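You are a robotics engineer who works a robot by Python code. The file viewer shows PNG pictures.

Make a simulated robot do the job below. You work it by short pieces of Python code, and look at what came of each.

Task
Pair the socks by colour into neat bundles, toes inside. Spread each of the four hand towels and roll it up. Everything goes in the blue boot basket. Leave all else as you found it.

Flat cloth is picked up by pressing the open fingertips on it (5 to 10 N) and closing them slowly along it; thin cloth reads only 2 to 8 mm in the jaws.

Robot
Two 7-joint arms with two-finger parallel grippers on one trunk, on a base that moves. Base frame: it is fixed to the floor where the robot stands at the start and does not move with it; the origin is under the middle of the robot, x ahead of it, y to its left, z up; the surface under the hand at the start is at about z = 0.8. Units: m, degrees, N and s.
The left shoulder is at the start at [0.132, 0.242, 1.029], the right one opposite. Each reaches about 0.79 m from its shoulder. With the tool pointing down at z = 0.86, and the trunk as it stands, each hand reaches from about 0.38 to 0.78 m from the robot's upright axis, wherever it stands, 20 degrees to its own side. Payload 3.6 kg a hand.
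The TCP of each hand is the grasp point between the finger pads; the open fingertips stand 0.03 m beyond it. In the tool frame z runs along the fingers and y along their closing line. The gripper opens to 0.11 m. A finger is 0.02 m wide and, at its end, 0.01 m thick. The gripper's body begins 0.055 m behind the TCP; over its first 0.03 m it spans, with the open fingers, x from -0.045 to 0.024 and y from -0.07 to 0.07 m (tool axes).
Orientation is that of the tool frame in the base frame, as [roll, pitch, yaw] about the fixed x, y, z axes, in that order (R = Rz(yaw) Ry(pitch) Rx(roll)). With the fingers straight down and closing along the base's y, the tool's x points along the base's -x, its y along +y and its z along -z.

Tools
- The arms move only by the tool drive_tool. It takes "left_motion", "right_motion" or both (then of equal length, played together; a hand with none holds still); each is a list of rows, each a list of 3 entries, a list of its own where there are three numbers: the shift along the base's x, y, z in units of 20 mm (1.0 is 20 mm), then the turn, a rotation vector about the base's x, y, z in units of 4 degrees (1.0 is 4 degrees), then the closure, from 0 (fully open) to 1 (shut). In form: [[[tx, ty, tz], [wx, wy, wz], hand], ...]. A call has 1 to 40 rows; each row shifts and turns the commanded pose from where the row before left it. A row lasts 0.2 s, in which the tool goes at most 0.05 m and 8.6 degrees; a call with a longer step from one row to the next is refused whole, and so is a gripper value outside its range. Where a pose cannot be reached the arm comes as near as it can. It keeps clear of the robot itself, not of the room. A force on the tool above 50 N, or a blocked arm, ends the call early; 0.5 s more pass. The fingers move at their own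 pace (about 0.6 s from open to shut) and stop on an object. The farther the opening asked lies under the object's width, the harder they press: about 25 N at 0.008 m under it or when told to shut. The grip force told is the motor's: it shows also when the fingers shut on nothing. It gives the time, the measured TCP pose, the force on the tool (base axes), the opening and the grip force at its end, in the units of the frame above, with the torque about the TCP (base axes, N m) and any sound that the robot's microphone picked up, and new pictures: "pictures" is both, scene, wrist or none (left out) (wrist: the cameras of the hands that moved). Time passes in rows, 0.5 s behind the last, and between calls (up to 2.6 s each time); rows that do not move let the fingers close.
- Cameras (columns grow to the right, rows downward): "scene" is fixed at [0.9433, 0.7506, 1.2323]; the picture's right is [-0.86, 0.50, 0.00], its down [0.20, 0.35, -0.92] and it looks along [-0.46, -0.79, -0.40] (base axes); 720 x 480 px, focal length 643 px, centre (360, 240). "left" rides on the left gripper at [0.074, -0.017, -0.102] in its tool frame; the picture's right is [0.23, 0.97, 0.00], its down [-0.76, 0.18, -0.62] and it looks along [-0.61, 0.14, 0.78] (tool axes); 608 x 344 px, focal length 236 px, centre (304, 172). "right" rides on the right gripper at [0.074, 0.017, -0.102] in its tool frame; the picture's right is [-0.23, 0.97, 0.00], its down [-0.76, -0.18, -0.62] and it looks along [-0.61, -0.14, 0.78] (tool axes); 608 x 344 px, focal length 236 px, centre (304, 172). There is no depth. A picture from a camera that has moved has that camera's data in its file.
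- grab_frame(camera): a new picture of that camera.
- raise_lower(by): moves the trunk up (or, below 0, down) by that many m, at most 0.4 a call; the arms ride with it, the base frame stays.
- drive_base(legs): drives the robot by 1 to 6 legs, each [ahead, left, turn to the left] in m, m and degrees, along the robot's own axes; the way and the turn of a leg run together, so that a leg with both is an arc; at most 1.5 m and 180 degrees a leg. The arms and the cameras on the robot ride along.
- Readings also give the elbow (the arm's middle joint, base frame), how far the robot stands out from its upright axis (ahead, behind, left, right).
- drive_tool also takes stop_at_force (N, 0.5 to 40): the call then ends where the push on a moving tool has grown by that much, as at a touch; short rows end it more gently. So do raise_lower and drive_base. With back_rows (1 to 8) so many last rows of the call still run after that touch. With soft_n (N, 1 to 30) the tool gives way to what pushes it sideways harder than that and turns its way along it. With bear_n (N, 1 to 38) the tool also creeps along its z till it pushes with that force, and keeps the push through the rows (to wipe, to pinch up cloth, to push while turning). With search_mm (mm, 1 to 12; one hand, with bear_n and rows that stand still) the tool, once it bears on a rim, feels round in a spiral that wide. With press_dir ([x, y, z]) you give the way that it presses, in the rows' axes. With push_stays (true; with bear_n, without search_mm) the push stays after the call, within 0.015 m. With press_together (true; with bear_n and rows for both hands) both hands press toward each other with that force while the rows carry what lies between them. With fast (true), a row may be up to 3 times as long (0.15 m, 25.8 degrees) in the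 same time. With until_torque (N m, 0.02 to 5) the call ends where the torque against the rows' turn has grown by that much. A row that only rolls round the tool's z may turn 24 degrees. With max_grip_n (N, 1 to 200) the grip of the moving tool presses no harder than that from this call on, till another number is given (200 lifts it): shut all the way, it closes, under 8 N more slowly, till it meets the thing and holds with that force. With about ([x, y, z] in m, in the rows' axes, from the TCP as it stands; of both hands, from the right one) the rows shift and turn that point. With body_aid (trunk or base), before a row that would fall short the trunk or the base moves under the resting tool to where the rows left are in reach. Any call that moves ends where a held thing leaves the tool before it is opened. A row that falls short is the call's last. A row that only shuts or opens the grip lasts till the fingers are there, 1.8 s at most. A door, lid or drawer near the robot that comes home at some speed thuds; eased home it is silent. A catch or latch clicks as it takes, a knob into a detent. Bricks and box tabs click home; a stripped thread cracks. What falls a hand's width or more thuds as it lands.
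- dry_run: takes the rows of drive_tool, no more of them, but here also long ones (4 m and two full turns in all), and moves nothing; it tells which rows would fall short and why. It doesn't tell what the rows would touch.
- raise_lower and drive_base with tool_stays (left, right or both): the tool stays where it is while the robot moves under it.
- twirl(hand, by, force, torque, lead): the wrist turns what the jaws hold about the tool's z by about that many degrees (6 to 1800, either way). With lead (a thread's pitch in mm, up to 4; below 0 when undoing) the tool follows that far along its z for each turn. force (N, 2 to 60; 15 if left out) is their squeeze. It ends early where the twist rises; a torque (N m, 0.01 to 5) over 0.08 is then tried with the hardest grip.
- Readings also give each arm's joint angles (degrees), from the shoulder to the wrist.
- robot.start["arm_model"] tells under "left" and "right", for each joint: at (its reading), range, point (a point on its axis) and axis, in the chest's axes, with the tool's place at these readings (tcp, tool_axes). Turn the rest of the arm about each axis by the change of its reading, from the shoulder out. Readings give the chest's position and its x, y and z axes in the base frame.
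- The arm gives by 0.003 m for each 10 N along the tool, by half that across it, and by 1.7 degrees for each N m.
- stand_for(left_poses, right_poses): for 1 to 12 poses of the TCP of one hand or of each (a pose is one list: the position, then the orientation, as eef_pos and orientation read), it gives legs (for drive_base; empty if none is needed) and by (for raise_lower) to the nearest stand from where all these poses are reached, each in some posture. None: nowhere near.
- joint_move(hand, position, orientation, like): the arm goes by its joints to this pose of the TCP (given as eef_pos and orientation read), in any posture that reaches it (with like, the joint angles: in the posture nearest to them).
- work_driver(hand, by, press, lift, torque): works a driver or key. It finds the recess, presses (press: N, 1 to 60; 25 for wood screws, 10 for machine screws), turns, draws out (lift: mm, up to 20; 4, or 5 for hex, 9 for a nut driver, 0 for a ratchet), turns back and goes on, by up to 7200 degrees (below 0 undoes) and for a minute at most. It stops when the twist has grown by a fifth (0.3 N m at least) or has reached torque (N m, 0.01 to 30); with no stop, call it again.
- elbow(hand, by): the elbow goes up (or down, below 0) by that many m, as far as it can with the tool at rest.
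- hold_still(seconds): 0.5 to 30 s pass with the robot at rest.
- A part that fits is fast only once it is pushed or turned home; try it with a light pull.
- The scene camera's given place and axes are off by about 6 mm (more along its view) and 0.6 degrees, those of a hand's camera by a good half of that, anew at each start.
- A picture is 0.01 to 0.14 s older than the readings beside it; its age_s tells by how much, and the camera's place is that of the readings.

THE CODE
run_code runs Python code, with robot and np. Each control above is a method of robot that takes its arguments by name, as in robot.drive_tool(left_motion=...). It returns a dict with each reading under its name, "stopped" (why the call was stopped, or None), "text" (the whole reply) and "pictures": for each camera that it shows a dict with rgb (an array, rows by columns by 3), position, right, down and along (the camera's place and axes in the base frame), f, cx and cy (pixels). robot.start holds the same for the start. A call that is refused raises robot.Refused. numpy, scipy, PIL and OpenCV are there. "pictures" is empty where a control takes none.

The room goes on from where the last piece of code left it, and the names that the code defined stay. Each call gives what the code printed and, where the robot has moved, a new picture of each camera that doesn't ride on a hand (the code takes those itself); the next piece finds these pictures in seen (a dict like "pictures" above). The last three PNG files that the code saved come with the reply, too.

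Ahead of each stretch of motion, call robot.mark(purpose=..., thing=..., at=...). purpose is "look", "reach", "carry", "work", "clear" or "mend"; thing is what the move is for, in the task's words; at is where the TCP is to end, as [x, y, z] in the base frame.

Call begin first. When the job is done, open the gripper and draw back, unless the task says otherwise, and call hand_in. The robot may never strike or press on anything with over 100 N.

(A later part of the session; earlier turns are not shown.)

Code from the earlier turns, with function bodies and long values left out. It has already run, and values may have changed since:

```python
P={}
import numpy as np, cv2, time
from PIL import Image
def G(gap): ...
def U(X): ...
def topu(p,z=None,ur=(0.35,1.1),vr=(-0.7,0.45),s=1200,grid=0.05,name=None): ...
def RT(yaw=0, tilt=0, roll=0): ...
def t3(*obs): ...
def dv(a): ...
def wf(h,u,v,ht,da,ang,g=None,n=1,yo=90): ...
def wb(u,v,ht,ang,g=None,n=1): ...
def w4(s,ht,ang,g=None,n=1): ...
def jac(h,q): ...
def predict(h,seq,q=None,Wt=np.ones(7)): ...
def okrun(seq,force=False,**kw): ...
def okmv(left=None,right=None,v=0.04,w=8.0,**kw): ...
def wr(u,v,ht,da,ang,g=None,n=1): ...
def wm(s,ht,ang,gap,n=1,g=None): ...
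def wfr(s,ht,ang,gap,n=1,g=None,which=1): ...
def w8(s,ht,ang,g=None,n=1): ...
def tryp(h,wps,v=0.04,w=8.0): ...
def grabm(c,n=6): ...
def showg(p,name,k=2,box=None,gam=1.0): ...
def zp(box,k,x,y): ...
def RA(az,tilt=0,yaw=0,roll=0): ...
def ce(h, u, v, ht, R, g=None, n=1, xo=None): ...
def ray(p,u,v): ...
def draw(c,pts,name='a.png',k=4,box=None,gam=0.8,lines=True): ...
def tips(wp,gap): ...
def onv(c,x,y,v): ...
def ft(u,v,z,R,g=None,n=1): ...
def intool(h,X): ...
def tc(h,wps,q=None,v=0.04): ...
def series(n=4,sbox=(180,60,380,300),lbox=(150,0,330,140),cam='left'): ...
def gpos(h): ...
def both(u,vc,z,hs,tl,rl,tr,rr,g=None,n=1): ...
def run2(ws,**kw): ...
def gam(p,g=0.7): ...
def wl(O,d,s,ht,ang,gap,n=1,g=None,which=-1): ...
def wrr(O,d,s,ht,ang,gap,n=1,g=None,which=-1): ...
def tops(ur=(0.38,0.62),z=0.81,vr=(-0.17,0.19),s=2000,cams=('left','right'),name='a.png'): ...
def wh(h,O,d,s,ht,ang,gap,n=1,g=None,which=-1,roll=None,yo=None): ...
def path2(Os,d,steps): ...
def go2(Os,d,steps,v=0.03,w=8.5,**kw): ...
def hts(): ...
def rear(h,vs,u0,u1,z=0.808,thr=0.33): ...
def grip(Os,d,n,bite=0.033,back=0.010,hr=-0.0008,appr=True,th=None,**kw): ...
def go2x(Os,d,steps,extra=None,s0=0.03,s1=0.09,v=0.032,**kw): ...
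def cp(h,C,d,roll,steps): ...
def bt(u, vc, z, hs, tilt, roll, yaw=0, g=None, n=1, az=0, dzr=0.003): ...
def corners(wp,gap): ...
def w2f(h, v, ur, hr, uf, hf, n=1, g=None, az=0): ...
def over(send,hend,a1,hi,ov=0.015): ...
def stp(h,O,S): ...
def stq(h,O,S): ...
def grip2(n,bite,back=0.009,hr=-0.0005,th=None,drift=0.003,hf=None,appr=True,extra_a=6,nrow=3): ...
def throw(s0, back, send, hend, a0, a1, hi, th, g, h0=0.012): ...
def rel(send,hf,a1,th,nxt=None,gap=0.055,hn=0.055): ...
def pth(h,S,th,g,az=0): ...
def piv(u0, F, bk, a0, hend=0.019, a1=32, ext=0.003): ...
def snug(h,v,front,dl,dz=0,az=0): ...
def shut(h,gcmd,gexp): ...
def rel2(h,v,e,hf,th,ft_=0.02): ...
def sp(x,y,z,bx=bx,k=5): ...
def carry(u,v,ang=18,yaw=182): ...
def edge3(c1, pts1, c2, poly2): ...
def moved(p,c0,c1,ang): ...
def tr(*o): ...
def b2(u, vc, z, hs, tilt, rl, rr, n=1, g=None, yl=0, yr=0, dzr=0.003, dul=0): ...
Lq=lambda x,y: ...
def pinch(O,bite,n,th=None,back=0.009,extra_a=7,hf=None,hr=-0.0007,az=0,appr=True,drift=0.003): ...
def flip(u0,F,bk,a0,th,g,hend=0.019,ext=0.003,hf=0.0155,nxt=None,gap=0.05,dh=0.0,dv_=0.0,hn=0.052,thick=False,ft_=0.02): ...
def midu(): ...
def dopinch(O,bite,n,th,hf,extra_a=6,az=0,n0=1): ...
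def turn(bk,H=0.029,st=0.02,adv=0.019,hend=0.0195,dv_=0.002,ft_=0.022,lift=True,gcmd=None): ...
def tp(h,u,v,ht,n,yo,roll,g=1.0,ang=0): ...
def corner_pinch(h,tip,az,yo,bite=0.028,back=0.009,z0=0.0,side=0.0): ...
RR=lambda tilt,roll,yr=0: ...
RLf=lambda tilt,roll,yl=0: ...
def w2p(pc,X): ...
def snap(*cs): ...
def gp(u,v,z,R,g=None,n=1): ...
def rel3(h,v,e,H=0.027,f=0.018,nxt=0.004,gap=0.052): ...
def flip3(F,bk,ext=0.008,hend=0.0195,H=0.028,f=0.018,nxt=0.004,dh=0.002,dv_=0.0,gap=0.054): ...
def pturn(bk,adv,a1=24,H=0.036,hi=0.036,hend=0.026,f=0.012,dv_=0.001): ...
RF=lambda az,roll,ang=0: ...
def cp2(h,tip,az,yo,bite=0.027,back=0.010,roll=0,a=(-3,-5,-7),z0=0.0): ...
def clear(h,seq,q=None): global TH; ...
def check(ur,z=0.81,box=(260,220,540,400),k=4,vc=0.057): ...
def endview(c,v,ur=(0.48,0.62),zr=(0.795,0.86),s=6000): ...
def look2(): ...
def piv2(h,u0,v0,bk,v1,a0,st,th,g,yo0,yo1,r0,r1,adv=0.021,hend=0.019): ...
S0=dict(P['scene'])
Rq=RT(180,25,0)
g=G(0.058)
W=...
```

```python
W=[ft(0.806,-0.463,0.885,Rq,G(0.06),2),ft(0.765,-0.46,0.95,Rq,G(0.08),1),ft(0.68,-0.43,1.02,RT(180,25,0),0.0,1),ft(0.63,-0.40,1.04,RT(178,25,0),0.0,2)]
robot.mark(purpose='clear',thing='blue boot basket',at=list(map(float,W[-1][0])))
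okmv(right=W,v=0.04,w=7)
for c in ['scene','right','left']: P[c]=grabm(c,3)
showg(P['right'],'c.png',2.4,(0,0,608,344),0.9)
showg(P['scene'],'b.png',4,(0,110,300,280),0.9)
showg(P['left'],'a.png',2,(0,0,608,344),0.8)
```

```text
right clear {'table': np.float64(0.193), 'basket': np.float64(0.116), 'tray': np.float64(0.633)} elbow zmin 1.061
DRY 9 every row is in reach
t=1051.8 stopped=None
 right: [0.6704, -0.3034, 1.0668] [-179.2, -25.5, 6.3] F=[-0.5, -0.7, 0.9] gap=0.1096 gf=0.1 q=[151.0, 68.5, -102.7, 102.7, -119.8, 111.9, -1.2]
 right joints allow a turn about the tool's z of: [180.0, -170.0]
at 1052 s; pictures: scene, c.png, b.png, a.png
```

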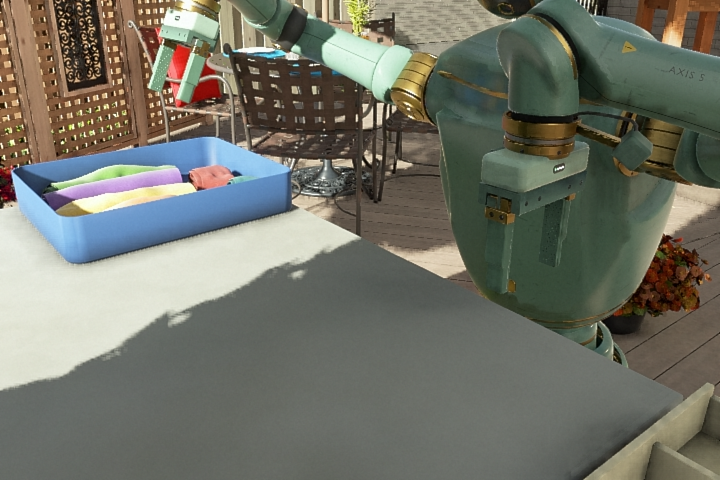

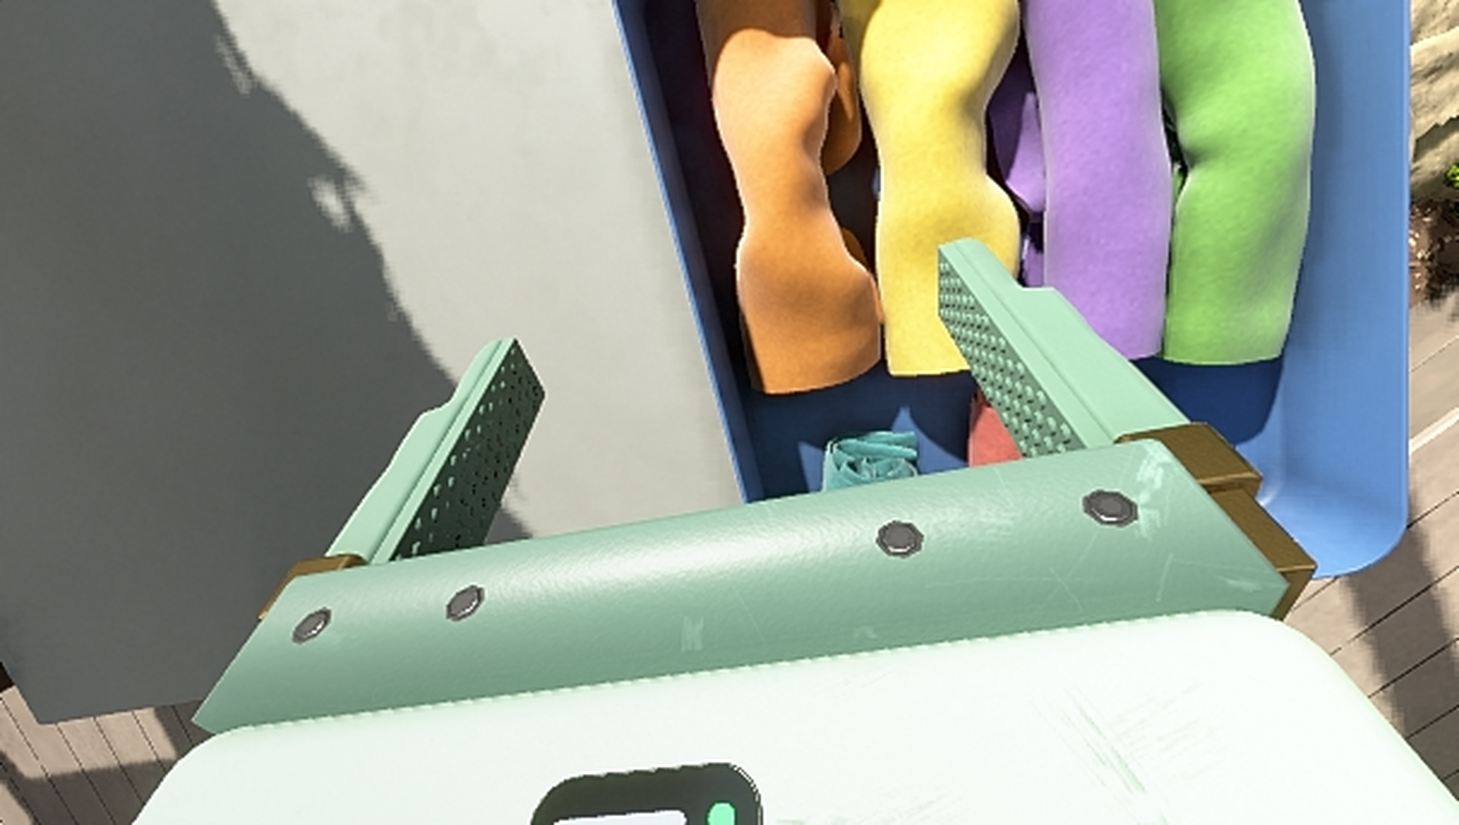

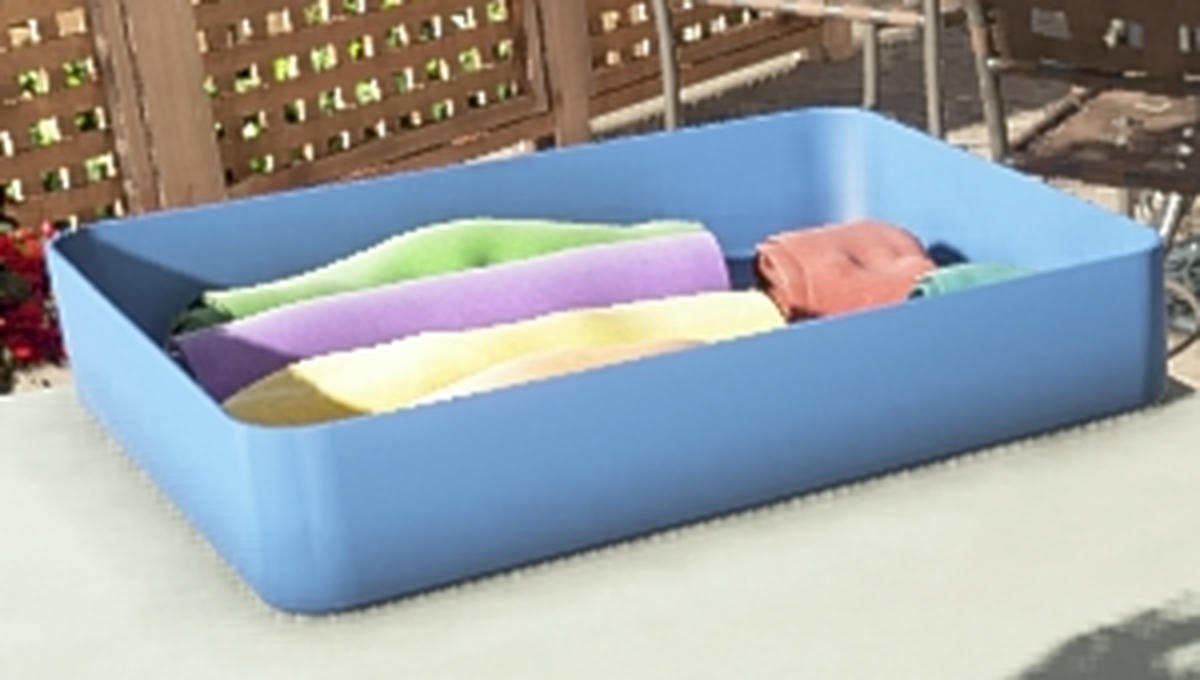

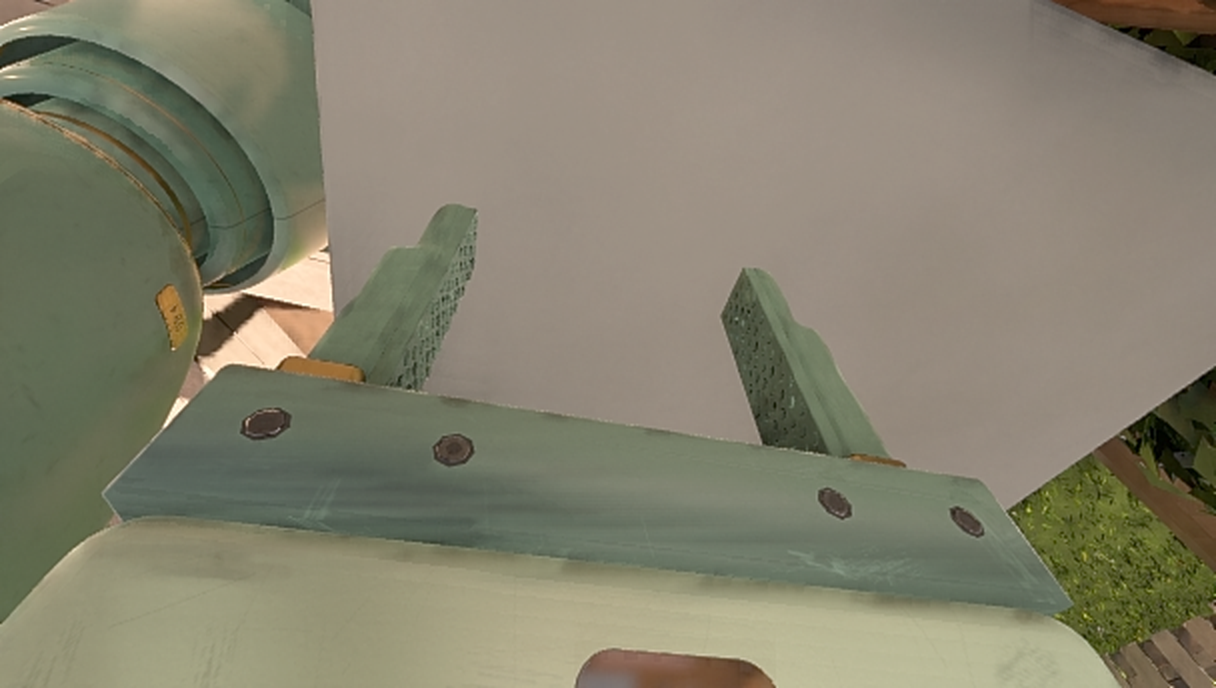

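Request:
hand_in()

```text
Handed in.
```

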